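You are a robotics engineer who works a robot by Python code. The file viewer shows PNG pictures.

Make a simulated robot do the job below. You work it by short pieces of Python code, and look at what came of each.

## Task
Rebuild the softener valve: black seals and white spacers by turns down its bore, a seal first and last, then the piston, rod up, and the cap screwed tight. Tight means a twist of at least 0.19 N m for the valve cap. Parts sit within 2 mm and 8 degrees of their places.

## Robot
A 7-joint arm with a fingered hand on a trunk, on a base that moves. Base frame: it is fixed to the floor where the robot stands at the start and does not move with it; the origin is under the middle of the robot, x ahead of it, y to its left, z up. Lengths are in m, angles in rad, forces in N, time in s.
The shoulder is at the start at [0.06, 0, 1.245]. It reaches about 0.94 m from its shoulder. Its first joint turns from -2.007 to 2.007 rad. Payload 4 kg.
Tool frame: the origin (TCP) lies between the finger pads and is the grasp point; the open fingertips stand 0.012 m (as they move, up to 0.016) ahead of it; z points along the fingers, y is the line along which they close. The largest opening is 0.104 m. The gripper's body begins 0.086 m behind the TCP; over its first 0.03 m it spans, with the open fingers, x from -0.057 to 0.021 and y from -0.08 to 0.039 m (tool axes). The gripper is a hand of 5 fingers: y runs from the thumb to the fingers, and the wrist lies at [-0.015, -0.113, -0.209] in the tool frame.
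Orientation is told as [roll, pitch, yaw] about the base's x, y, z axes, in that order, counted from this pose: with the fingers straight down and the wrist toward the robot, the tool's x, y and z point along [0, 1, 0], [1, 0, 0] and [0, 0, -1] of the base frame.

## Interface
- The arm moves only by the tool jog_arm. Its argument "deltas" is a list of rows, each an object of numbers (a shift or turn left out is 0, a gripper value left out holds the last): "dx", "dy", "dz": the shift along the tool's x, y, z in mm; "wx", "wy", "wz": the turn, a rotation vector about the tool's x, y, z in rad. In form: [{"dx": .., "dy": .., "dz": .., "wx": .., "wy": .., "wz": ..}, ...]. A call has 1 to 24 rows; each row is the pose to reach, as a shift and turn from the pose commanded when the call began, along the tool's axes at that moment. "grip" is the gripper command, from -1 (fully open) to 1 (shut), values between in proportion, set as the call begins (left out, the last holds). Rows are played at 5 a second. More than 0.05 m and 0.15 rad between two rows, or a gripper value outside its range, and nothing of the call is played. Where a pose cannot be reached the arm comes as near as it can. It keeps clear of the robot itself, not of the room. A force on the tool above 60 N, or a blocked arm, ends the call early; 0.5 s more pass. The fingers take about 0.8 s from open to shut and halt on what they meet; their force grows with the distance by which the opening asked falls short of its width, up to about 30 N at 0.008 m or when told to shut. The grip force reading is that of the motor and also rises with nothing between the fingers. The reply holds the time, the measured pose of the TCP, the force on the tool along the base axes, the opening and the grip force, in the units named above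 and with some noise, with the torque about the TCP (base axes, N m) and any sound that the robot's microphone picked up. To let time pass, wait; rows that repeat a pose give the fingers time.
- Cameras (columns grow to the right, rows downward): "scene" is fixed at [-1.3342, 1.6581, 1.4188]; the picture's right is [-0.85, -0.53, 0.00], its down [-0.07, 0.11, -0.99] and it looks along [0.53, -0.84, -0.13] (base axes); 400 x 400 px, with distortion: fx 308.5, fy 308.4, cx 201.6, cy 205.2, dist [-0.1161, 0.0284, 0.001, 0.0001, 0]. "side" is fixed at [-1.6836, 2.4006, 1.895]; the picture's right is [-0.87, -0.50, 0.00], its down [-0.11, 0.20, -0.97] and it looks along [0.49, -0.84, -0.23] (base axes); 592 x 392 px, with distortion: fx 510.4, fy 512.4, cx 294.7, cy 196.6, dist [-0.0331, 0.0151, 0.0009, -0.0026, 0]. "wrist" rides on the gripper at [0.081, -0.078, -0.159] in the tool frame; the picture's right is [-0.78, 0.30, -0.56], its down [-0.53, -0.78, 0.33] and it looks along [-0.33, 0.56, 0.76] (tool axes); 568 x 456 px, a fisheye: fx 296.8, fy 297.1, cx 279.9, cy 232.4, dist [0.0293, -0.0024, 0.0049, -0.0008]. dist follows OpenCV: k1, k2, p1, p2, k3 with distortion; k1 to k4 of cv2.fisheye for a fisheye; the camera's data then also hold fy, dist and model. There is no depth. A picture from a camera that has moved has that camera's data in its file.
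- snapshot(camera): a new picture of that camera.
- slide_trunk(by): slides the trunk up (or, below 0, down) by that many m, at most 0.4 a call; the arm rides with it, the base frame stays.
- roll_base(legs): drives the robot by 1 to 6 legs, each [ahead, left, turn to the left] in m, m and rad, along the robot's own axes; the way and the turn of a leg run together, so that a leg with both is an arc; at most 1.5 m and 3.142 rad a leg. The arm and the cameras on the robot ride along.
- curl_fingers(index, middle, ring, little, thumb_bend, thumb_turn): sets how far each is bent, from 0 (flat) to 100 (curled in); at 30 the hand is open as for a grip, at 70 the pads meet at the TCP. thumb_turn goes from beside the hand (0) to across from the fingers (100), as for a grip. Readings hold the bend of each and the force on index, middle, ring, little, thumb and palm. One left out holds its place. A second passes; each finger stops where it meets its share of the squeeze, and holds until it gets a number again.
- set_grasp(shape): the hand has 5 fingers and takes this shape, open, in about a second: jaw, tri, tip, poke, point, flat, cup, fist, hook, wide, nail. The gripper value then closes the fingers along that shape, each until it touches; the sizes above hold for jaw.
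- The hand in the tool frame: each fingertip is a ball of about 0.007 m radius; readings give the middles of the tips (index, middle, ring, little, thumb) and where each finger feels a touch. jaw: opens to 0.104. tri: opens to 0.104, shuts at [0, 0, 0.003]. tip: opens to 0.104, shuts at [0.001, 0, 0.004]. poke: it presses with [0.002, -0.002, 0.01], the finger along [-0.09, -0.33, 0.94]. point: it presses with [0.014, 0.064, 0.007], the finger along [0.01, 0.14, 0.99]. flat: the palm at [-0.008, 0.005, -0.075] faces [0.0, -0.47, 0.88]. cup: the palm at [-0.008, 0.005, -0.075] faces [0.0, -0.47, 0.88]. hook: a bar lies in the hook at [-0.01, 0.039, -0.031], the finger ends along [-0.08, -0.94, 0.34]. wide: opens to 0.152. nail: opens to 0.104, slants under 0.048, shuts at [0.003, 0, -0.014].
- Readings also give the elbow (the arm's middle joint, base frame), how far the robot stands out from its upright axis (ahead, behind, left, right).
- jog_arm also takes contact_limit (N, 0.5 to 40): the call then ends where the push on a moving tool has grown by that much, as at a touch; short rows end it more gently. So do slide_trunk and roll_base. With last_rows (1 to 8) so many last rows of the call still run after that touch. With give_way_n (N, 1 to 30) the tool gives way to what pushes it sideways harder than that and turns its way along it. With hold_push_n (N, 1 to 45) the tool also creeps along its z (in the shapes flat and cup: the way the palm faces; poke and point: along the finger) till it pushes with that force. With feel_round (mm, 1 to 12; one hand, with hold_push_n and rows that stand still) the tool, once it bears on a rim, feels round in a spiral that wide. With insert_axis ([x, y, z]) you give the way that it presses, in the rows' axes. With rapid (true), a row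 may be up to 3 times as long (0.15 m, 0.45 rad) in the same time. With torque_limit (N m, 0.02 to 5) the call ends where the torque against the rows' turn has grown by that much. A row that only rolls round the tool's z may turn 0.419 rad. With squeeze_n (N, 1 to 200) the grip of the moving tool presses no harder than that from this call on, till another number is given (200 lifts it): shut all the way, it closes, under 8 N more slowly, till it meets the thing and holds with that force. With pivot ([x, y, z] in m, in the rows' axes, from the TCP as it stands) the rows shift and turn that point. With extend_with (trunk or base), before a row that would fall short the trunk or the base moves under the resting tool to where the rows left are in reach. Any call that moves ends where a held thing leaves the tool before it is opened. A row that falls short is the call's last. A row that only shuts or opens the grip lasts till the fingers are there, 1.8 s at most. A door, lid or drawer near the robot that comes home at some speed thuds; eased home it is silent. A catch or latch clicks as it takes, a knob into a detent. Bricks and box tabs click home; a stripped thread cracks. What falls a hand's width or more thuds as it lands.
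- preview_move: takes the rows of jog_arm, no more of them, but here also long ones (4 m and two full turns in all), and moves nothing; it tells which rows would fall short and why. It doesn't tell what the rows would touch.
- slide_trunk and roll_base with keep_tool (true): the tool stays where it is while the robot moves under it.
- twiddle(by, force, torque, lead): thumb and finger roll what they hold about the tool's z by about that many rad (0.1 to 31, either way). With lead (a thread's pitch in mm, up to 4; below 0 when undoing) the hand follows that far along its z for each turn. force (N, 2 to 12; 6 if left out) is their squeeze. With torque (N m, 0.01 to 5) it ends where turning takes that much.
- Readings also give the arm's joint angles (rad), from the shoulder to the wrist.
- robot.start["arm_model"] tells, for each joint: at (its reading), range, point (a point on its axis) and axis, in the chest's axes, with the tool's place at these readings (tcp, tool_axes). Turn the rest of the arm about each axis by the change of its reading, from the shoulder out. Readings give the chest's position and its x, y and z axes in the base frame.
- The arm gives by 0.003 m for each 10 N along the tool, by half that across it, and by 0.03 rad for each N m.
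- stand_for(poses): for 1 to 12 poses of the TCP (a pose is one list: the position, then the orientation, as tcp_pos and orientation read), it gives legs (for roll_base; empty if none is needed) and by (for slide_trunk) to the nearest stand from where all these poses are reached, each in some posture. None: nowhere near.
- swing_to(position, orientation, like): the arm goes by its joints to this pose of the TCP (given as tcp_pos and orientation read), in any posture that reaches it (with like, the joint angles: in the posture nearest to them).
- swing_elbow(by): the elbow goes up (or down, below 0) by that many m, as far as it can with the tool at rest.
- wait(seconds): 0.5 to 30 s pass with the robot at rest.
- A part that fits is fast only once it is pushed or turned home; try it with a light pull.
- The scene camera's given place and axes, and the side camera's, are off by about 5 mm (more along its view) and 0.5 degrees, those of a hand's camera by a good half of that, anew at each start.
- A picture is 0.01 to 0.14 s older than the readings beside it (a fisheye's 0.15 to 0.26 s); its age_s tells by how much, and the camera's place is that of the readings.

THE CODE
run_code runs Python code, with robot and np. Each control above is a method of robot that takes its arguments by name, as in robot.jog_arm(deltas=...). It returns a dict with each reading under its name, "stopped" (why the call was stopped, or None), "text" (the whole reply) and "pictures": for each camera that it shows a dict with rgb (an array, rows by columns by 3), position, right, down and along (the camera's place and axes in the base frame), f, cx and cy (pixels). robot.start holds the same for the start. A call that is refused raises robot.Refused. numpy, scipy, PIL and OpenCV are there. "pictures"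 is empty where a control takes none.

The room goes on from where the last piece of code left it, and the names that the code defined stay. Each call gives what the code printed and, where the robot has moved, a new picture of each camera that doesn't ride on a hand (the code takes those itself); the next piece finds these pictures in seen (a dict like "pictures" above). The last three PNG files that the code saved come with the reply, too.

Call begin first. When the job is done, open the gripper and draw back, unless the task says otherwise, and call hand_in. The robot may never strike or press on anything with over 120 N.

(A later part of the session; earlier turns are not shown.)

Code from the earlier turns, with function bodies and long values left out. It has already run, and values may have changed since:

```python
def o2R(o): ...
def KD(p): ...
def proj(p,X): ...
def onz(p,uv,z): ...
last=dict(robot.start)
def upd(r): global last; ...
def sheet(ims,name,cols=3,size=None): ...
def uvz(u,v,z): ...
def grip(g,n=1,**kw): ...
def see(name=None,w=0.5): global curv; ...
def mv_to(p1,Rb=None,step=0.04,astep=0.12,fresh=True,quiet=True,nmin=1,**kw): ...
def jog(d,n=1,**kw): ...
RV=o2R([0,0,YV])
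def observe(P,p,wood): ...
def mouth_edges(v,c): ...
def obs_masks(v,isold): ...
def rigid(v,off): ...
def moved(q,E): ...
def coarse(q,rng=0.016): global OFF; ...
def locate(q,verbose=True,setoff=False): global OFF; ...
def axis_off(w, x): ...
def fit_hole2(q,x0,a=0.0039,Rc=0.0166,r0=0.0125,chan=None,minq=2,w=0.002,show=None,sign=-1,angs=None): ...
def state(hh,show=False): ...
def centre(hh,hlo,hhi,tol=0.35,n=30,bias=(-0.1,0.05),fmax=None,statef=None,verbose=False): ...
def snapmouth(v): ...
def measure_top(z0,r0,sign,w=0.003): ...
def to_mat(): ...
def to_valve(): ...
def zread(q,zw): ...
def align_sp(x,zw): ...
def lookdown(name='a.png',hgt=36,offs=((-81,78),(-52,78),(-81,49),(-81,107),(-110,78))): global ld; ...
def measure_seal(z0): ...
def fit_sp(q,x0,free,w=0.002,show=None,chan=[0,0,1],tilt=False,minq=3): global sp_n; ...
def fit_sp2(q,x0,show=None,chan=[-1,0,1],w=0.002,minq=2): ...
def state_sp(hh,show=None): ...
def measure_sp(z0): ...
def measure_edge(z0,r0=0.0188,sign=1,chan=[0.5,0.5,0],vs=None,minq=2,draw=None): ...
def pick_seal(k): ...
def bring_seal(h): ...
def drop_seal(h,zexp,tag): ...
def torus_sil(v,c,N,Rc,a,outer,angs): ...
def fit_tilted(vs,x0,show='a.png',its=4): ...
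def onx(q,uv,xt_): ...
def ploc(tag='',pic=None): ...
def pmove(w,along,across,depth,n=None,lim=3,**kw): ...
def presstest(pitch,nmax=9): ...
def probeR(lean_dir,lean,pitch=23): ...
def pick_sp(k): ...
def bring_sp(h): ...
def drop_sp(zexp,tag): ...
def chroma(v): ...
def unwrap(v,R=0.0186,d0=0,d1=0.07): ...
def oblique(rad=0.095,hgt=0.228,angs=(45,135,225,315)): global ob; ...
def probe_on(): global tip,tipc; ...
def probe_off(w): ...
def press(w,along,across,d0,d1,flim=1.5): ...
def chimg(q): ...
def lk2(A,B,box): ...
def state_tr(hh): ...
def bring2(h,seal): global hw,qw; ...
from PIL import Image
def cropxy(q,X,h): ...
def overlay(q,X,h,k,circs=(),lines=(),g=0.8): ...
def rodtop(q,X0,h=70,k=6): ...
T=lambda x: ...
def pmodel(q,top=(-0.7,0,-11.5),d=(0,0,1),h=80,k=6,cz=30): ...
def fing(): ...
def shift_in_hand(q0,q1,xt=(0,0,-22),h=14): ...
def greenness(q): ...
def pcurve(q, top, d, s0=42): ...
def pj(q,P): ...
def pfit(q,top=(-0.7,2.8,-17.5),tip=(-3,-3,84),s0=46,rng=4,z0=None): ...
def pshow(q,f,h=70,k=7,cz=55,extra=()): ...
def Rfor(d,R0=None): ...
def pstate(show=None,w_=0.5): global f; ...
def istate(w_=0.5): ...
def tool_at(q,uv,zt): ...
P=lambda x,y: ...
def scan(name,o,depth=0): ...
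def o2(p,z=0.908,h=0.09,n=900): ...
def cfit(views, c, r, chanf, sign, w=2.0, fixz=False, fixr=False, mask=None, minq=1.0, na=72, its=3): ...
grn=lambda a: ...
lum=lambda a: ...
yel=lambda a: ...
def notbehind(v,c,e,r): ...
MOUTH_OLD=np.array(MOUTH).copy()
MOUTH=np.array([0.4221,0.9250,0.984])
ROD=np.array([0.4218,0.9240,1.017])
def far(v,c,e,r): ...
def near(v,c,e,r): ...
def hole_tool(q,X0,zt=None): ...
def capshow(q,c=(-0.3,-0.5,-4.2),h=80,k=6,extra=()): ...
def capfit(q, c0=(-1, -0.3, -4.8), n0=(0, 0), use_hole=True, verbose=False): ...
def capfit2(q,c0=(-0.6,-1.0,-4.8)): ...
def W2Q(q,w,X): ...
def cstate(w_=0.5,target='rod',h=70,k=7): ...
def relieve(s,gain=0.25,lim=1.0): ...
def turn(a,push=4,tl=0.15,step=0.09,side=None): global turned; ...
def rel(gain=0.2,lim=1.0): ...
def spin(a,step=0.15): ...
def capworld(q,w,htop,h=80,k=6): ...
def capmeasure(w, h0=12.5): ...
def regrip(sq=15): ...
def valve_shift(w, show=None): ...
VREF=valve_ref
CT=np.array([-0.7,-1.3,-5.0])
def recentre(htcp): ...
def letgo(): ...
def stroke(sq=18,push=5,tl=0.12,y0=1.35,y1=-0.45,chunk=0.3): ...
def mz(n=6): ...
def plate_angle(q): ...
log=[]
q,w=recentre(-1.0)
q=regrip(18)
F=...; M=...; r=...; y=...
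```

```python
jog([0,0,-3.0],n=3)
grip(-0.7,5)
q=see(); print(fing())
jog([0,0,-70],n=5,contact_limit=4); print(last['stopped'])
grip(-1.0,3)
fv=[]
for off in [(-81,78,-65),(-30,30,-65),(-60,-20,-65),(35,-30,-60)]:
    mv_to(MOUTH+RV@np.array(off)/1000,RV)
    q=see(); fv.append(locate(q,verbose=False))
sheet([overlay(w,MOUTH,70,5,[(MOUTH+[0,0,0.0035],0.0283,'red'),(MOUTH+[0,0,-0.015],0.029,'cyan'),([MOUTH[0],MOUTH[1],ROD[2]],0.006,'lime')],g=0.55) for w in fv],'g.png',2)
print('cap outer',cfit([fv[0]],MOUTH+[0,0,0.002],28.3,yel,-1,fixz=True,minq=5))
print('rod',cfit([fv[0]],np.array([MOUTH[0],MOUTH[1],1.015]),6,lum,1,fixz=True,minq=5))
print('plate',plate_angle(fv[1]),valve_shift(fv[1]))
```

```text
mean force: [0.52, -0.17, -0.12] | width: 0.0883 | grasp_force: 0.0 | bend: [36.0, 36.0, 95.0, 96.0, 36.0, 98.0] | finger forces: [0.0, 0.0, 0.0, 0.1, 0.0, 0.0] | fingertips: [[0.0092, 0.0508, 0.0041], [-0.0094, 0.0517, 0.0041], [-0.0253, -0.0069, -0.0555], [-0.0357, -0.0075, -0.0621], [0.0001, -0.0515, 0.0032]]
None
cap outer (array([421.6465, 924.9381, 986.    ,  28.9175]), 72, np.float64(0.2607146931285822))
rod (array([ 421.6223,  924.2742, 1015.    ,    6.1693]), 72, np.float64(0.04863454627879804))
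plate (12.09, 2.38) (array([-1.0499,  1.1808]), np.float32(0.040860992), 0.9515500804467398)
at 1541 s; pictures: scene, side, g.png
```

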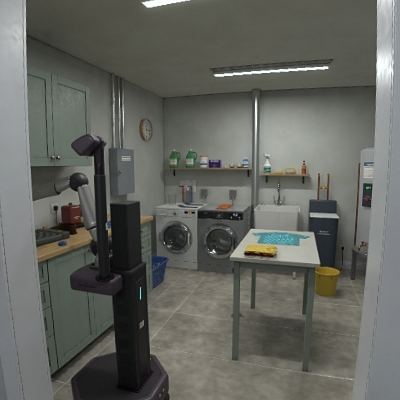

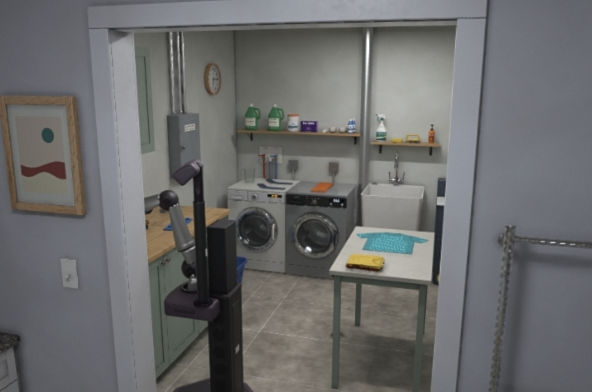

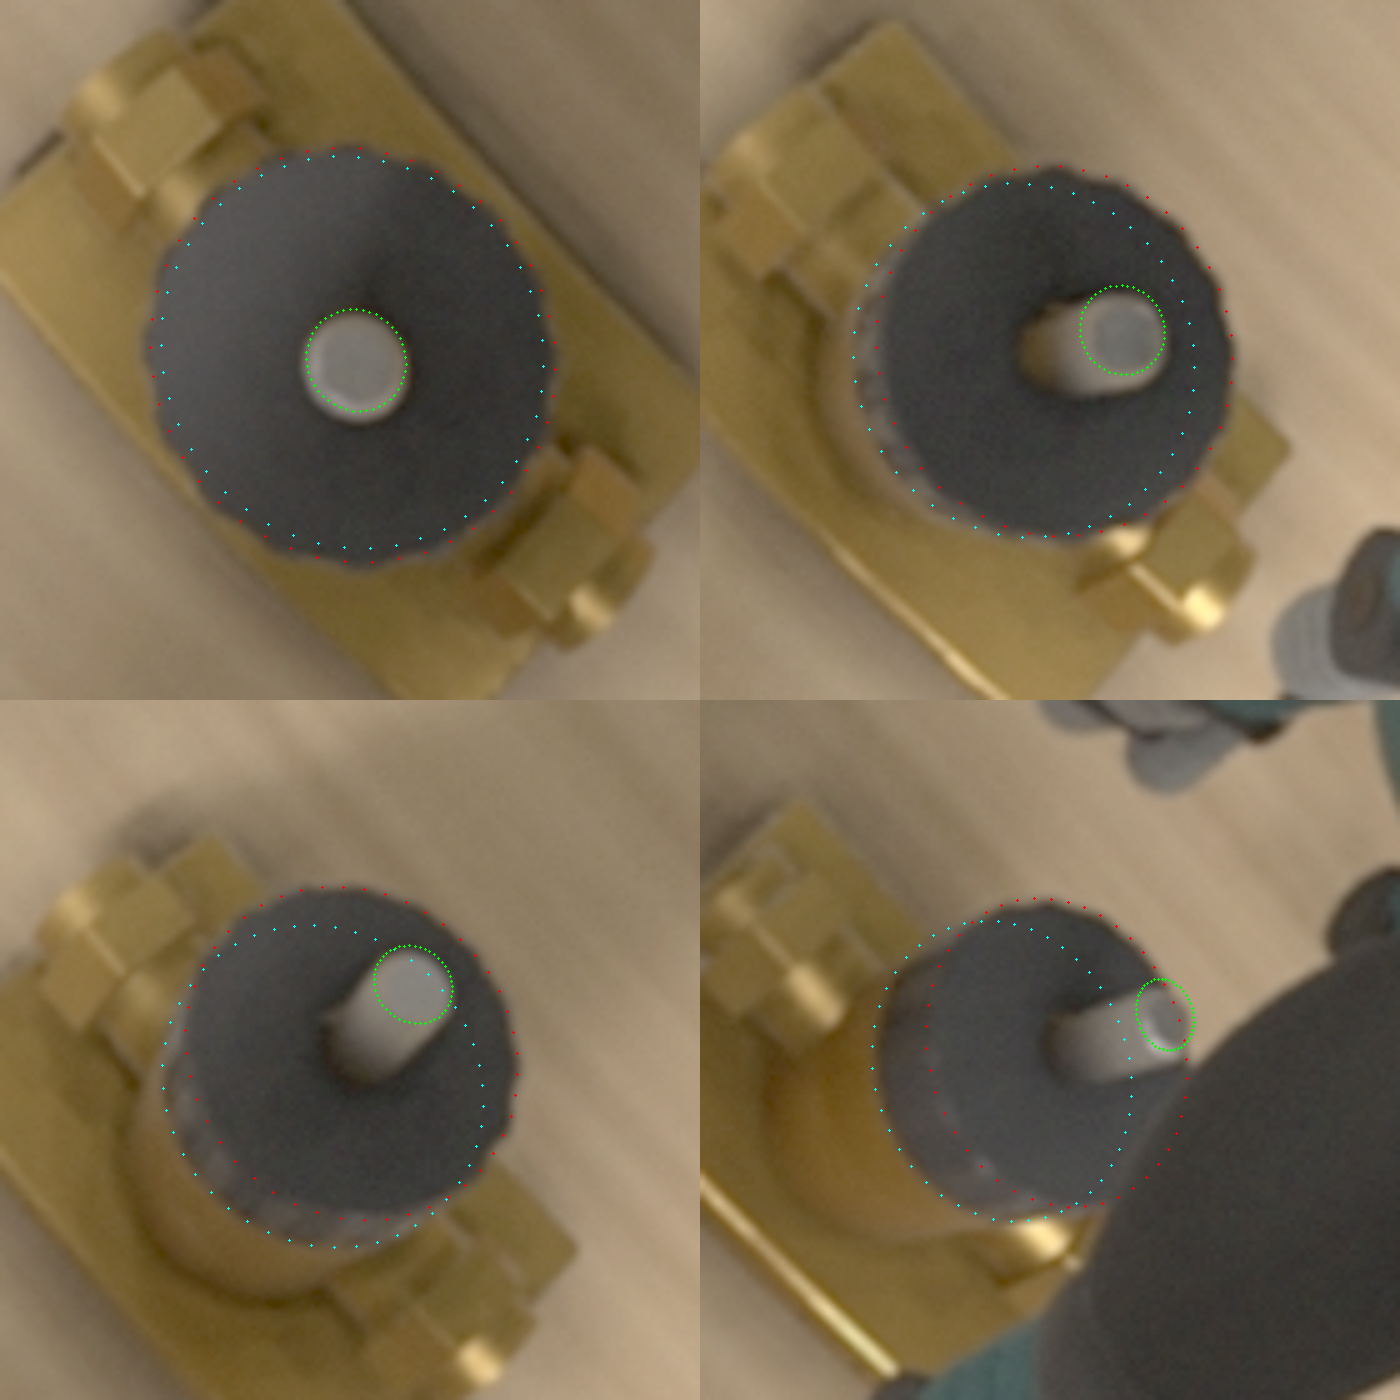

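```python
mv_to(np.array([MOUTH[0]-0.01,MOUTH[1]-0.03,1.12]),RV)
mv_to(uvz(0.54,0.55,1.14),o2R([0,0,0.3]))
q=see(); print(fing(),q['tp'])
S0=np.array([0.483,0.4983,0.924])
a=q['rgb'].astype(float); blue=(a[...,2]-a[...,0])>35
c=proj(q,S0)[0]; yy,xx=np.nonzero(blue); m=np.hypot(xx-c[0],yy-c[1])<60
if m.sum()>20:
    X=onz(q,np.array([[xx[m].mean(),yy[m].mean()]]),0.915)[0]; print('stand now',X,'moved mm',np.round((X-S0)[:2]*1000,1))
Image.fromarray(q['rgb'].astype(np.uint8)).resize((1136,912),Image.BICUBIC).save('w.png')
mv_to(uvz(0.50,0.62,1.16),o2R([0,0,0.4]))
q=see(); print(last['text'])
Image.fromarray(q['rgb'].astype(np.uint8)).resize((1136,912),Image.BICUBIC).save('w2.png')
```

```text
mean force: [-0.12, 0.23, 0.24] | width: 0.0977 | grasp_force: 0.0 | bend: [30.0, 30.0, 95.0, 96.0, 34.0, 97.0] | finger forces: [0.0, 0.1, 0.0, 0.1, 0.1, 0.0] | fingertips: [[0.0095, 0.0579, 0.0029], [-0.0093, 0.0598, 0.0044], [-0.0253, -0.0069, -0.0555], [-0.0357, -0.0075, -0.0621], [0.0002, -0.0597, 0.001]] [0.3866 0.6685 1.139 ]
clock: 1551.1
tcp_pos: [0.3317, 0.7242, 1.1618]
orientation: [-0.003, -0.003, 0.399]
wrist_force: [0.7, 0.2, 0.5]
mean force: [-0.38, 0.19, -0.09]
moment: [0.0, -0.01, 0.0]
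width: 0.0977
grasp_force: 0.0
shape: tri
bend: [30.0, 30.0, 95.0, 96.0, 34.0, 97.0]
finger forces: [0.0, 0.0, 0.0, 0.0, 0.0, 0.1]
fingertips: [[0.0095, 0.0579, 0.0029], [-0.0093, 0.0598, 0.0044], [-0.0253, -0.0069, -0.0555], [-0.0357, -0.0075, -0.0621], [0.0002, -0.0597, 0.001]]
joint angles: [0.194, -0.093, 0.089, 1.613, 0.182, 0.995, -0.293]
elbow: [-0.1161, 0.6113, 1.3513]
trunk travel left (down, up): [-0.585, 0.405]
robot x, y, heading: [-0.1386, 0.5985, 0.26]
stands out: [0.565, 0.276, 0.276, 0.276]
chest position: [-0.1383, 0.6005, 1.0053]
chest axes: [[0.9667, 0.2558, -0.0007], [-0.2558, 0.9667, -0.0006], [0.0005, 0.0008, 1.0]]
at 1552 s; pictures: scene, side, w.png, w2.png
```

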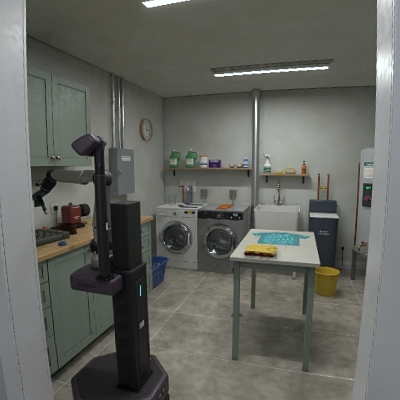

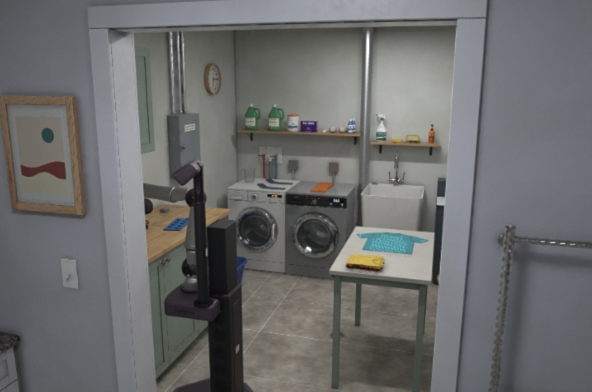

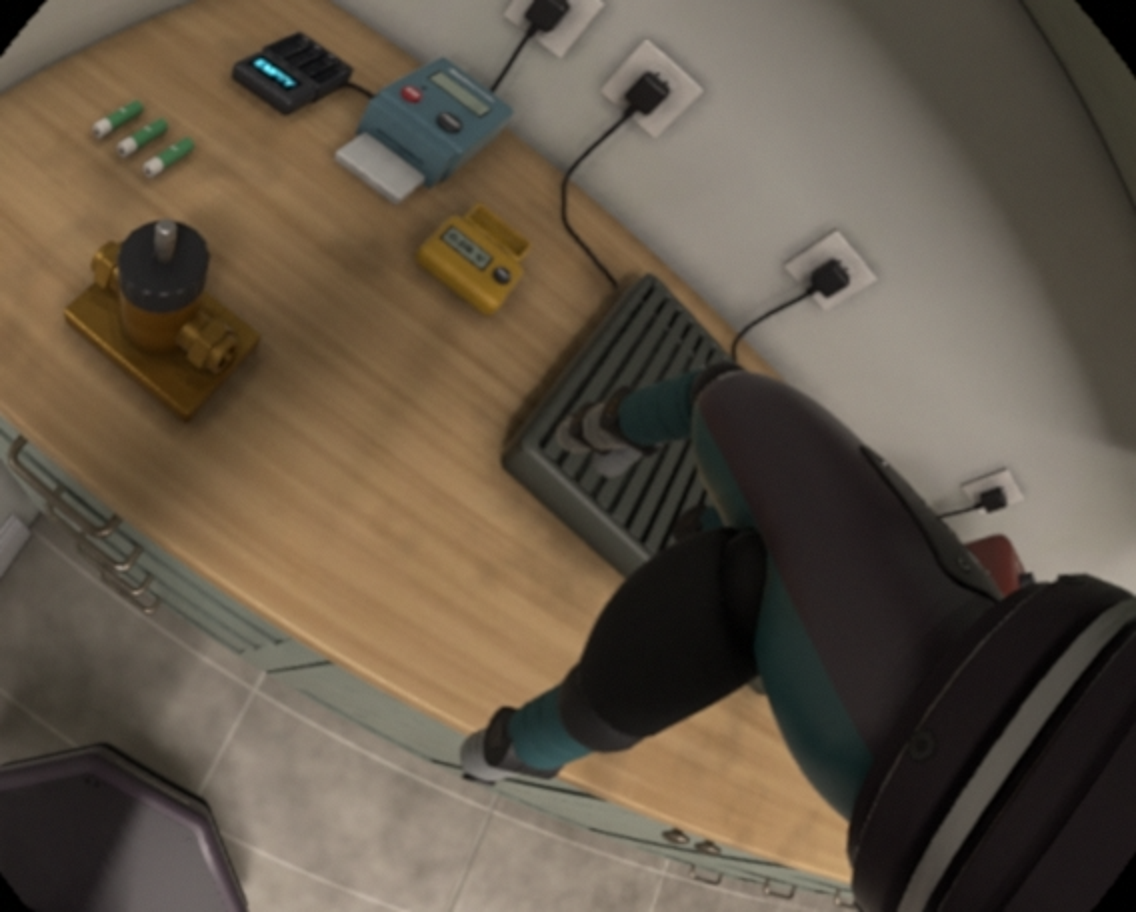

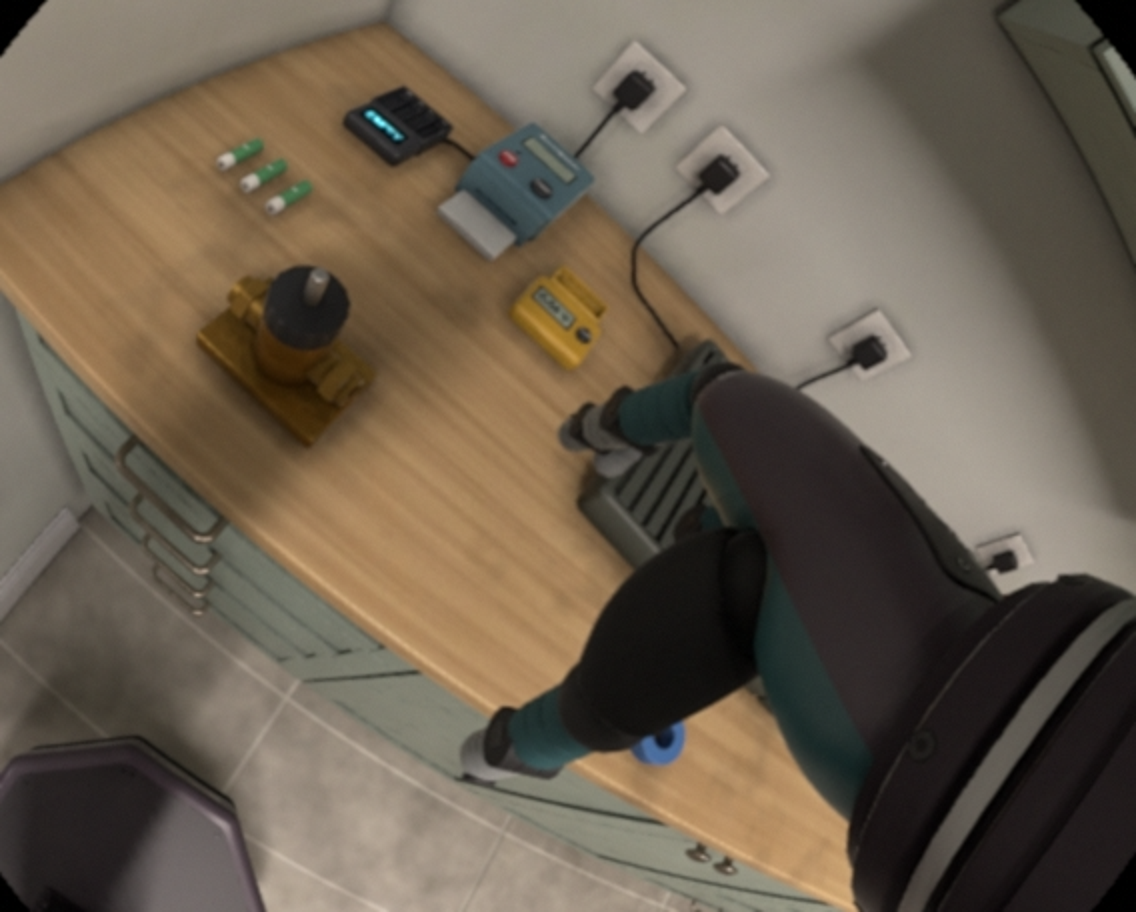

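```python
X=onz(q,np.array([[664/2-0.25,737/2-0.25]]),0.924)[0]
print('stand hole now',X,'moved mm',np.round((X-S0)[:2]*1000,1),round(np.linalg.norm((X-S0)[:2])*1000,1))
print('valve moved mm',np.round((MOUTH-MOUTH_OLD)*1000,1))
```

```text
stand hole now [0.4691 0.4833 0.924 ] moved mm [-13.9 -15. ] 20.4
valve moved mm [4.7 3.8 0. ]
at 1552 s; pictures: none, as the robot has not moved
```

Request:
hand_in()

```text
Handed in.
```

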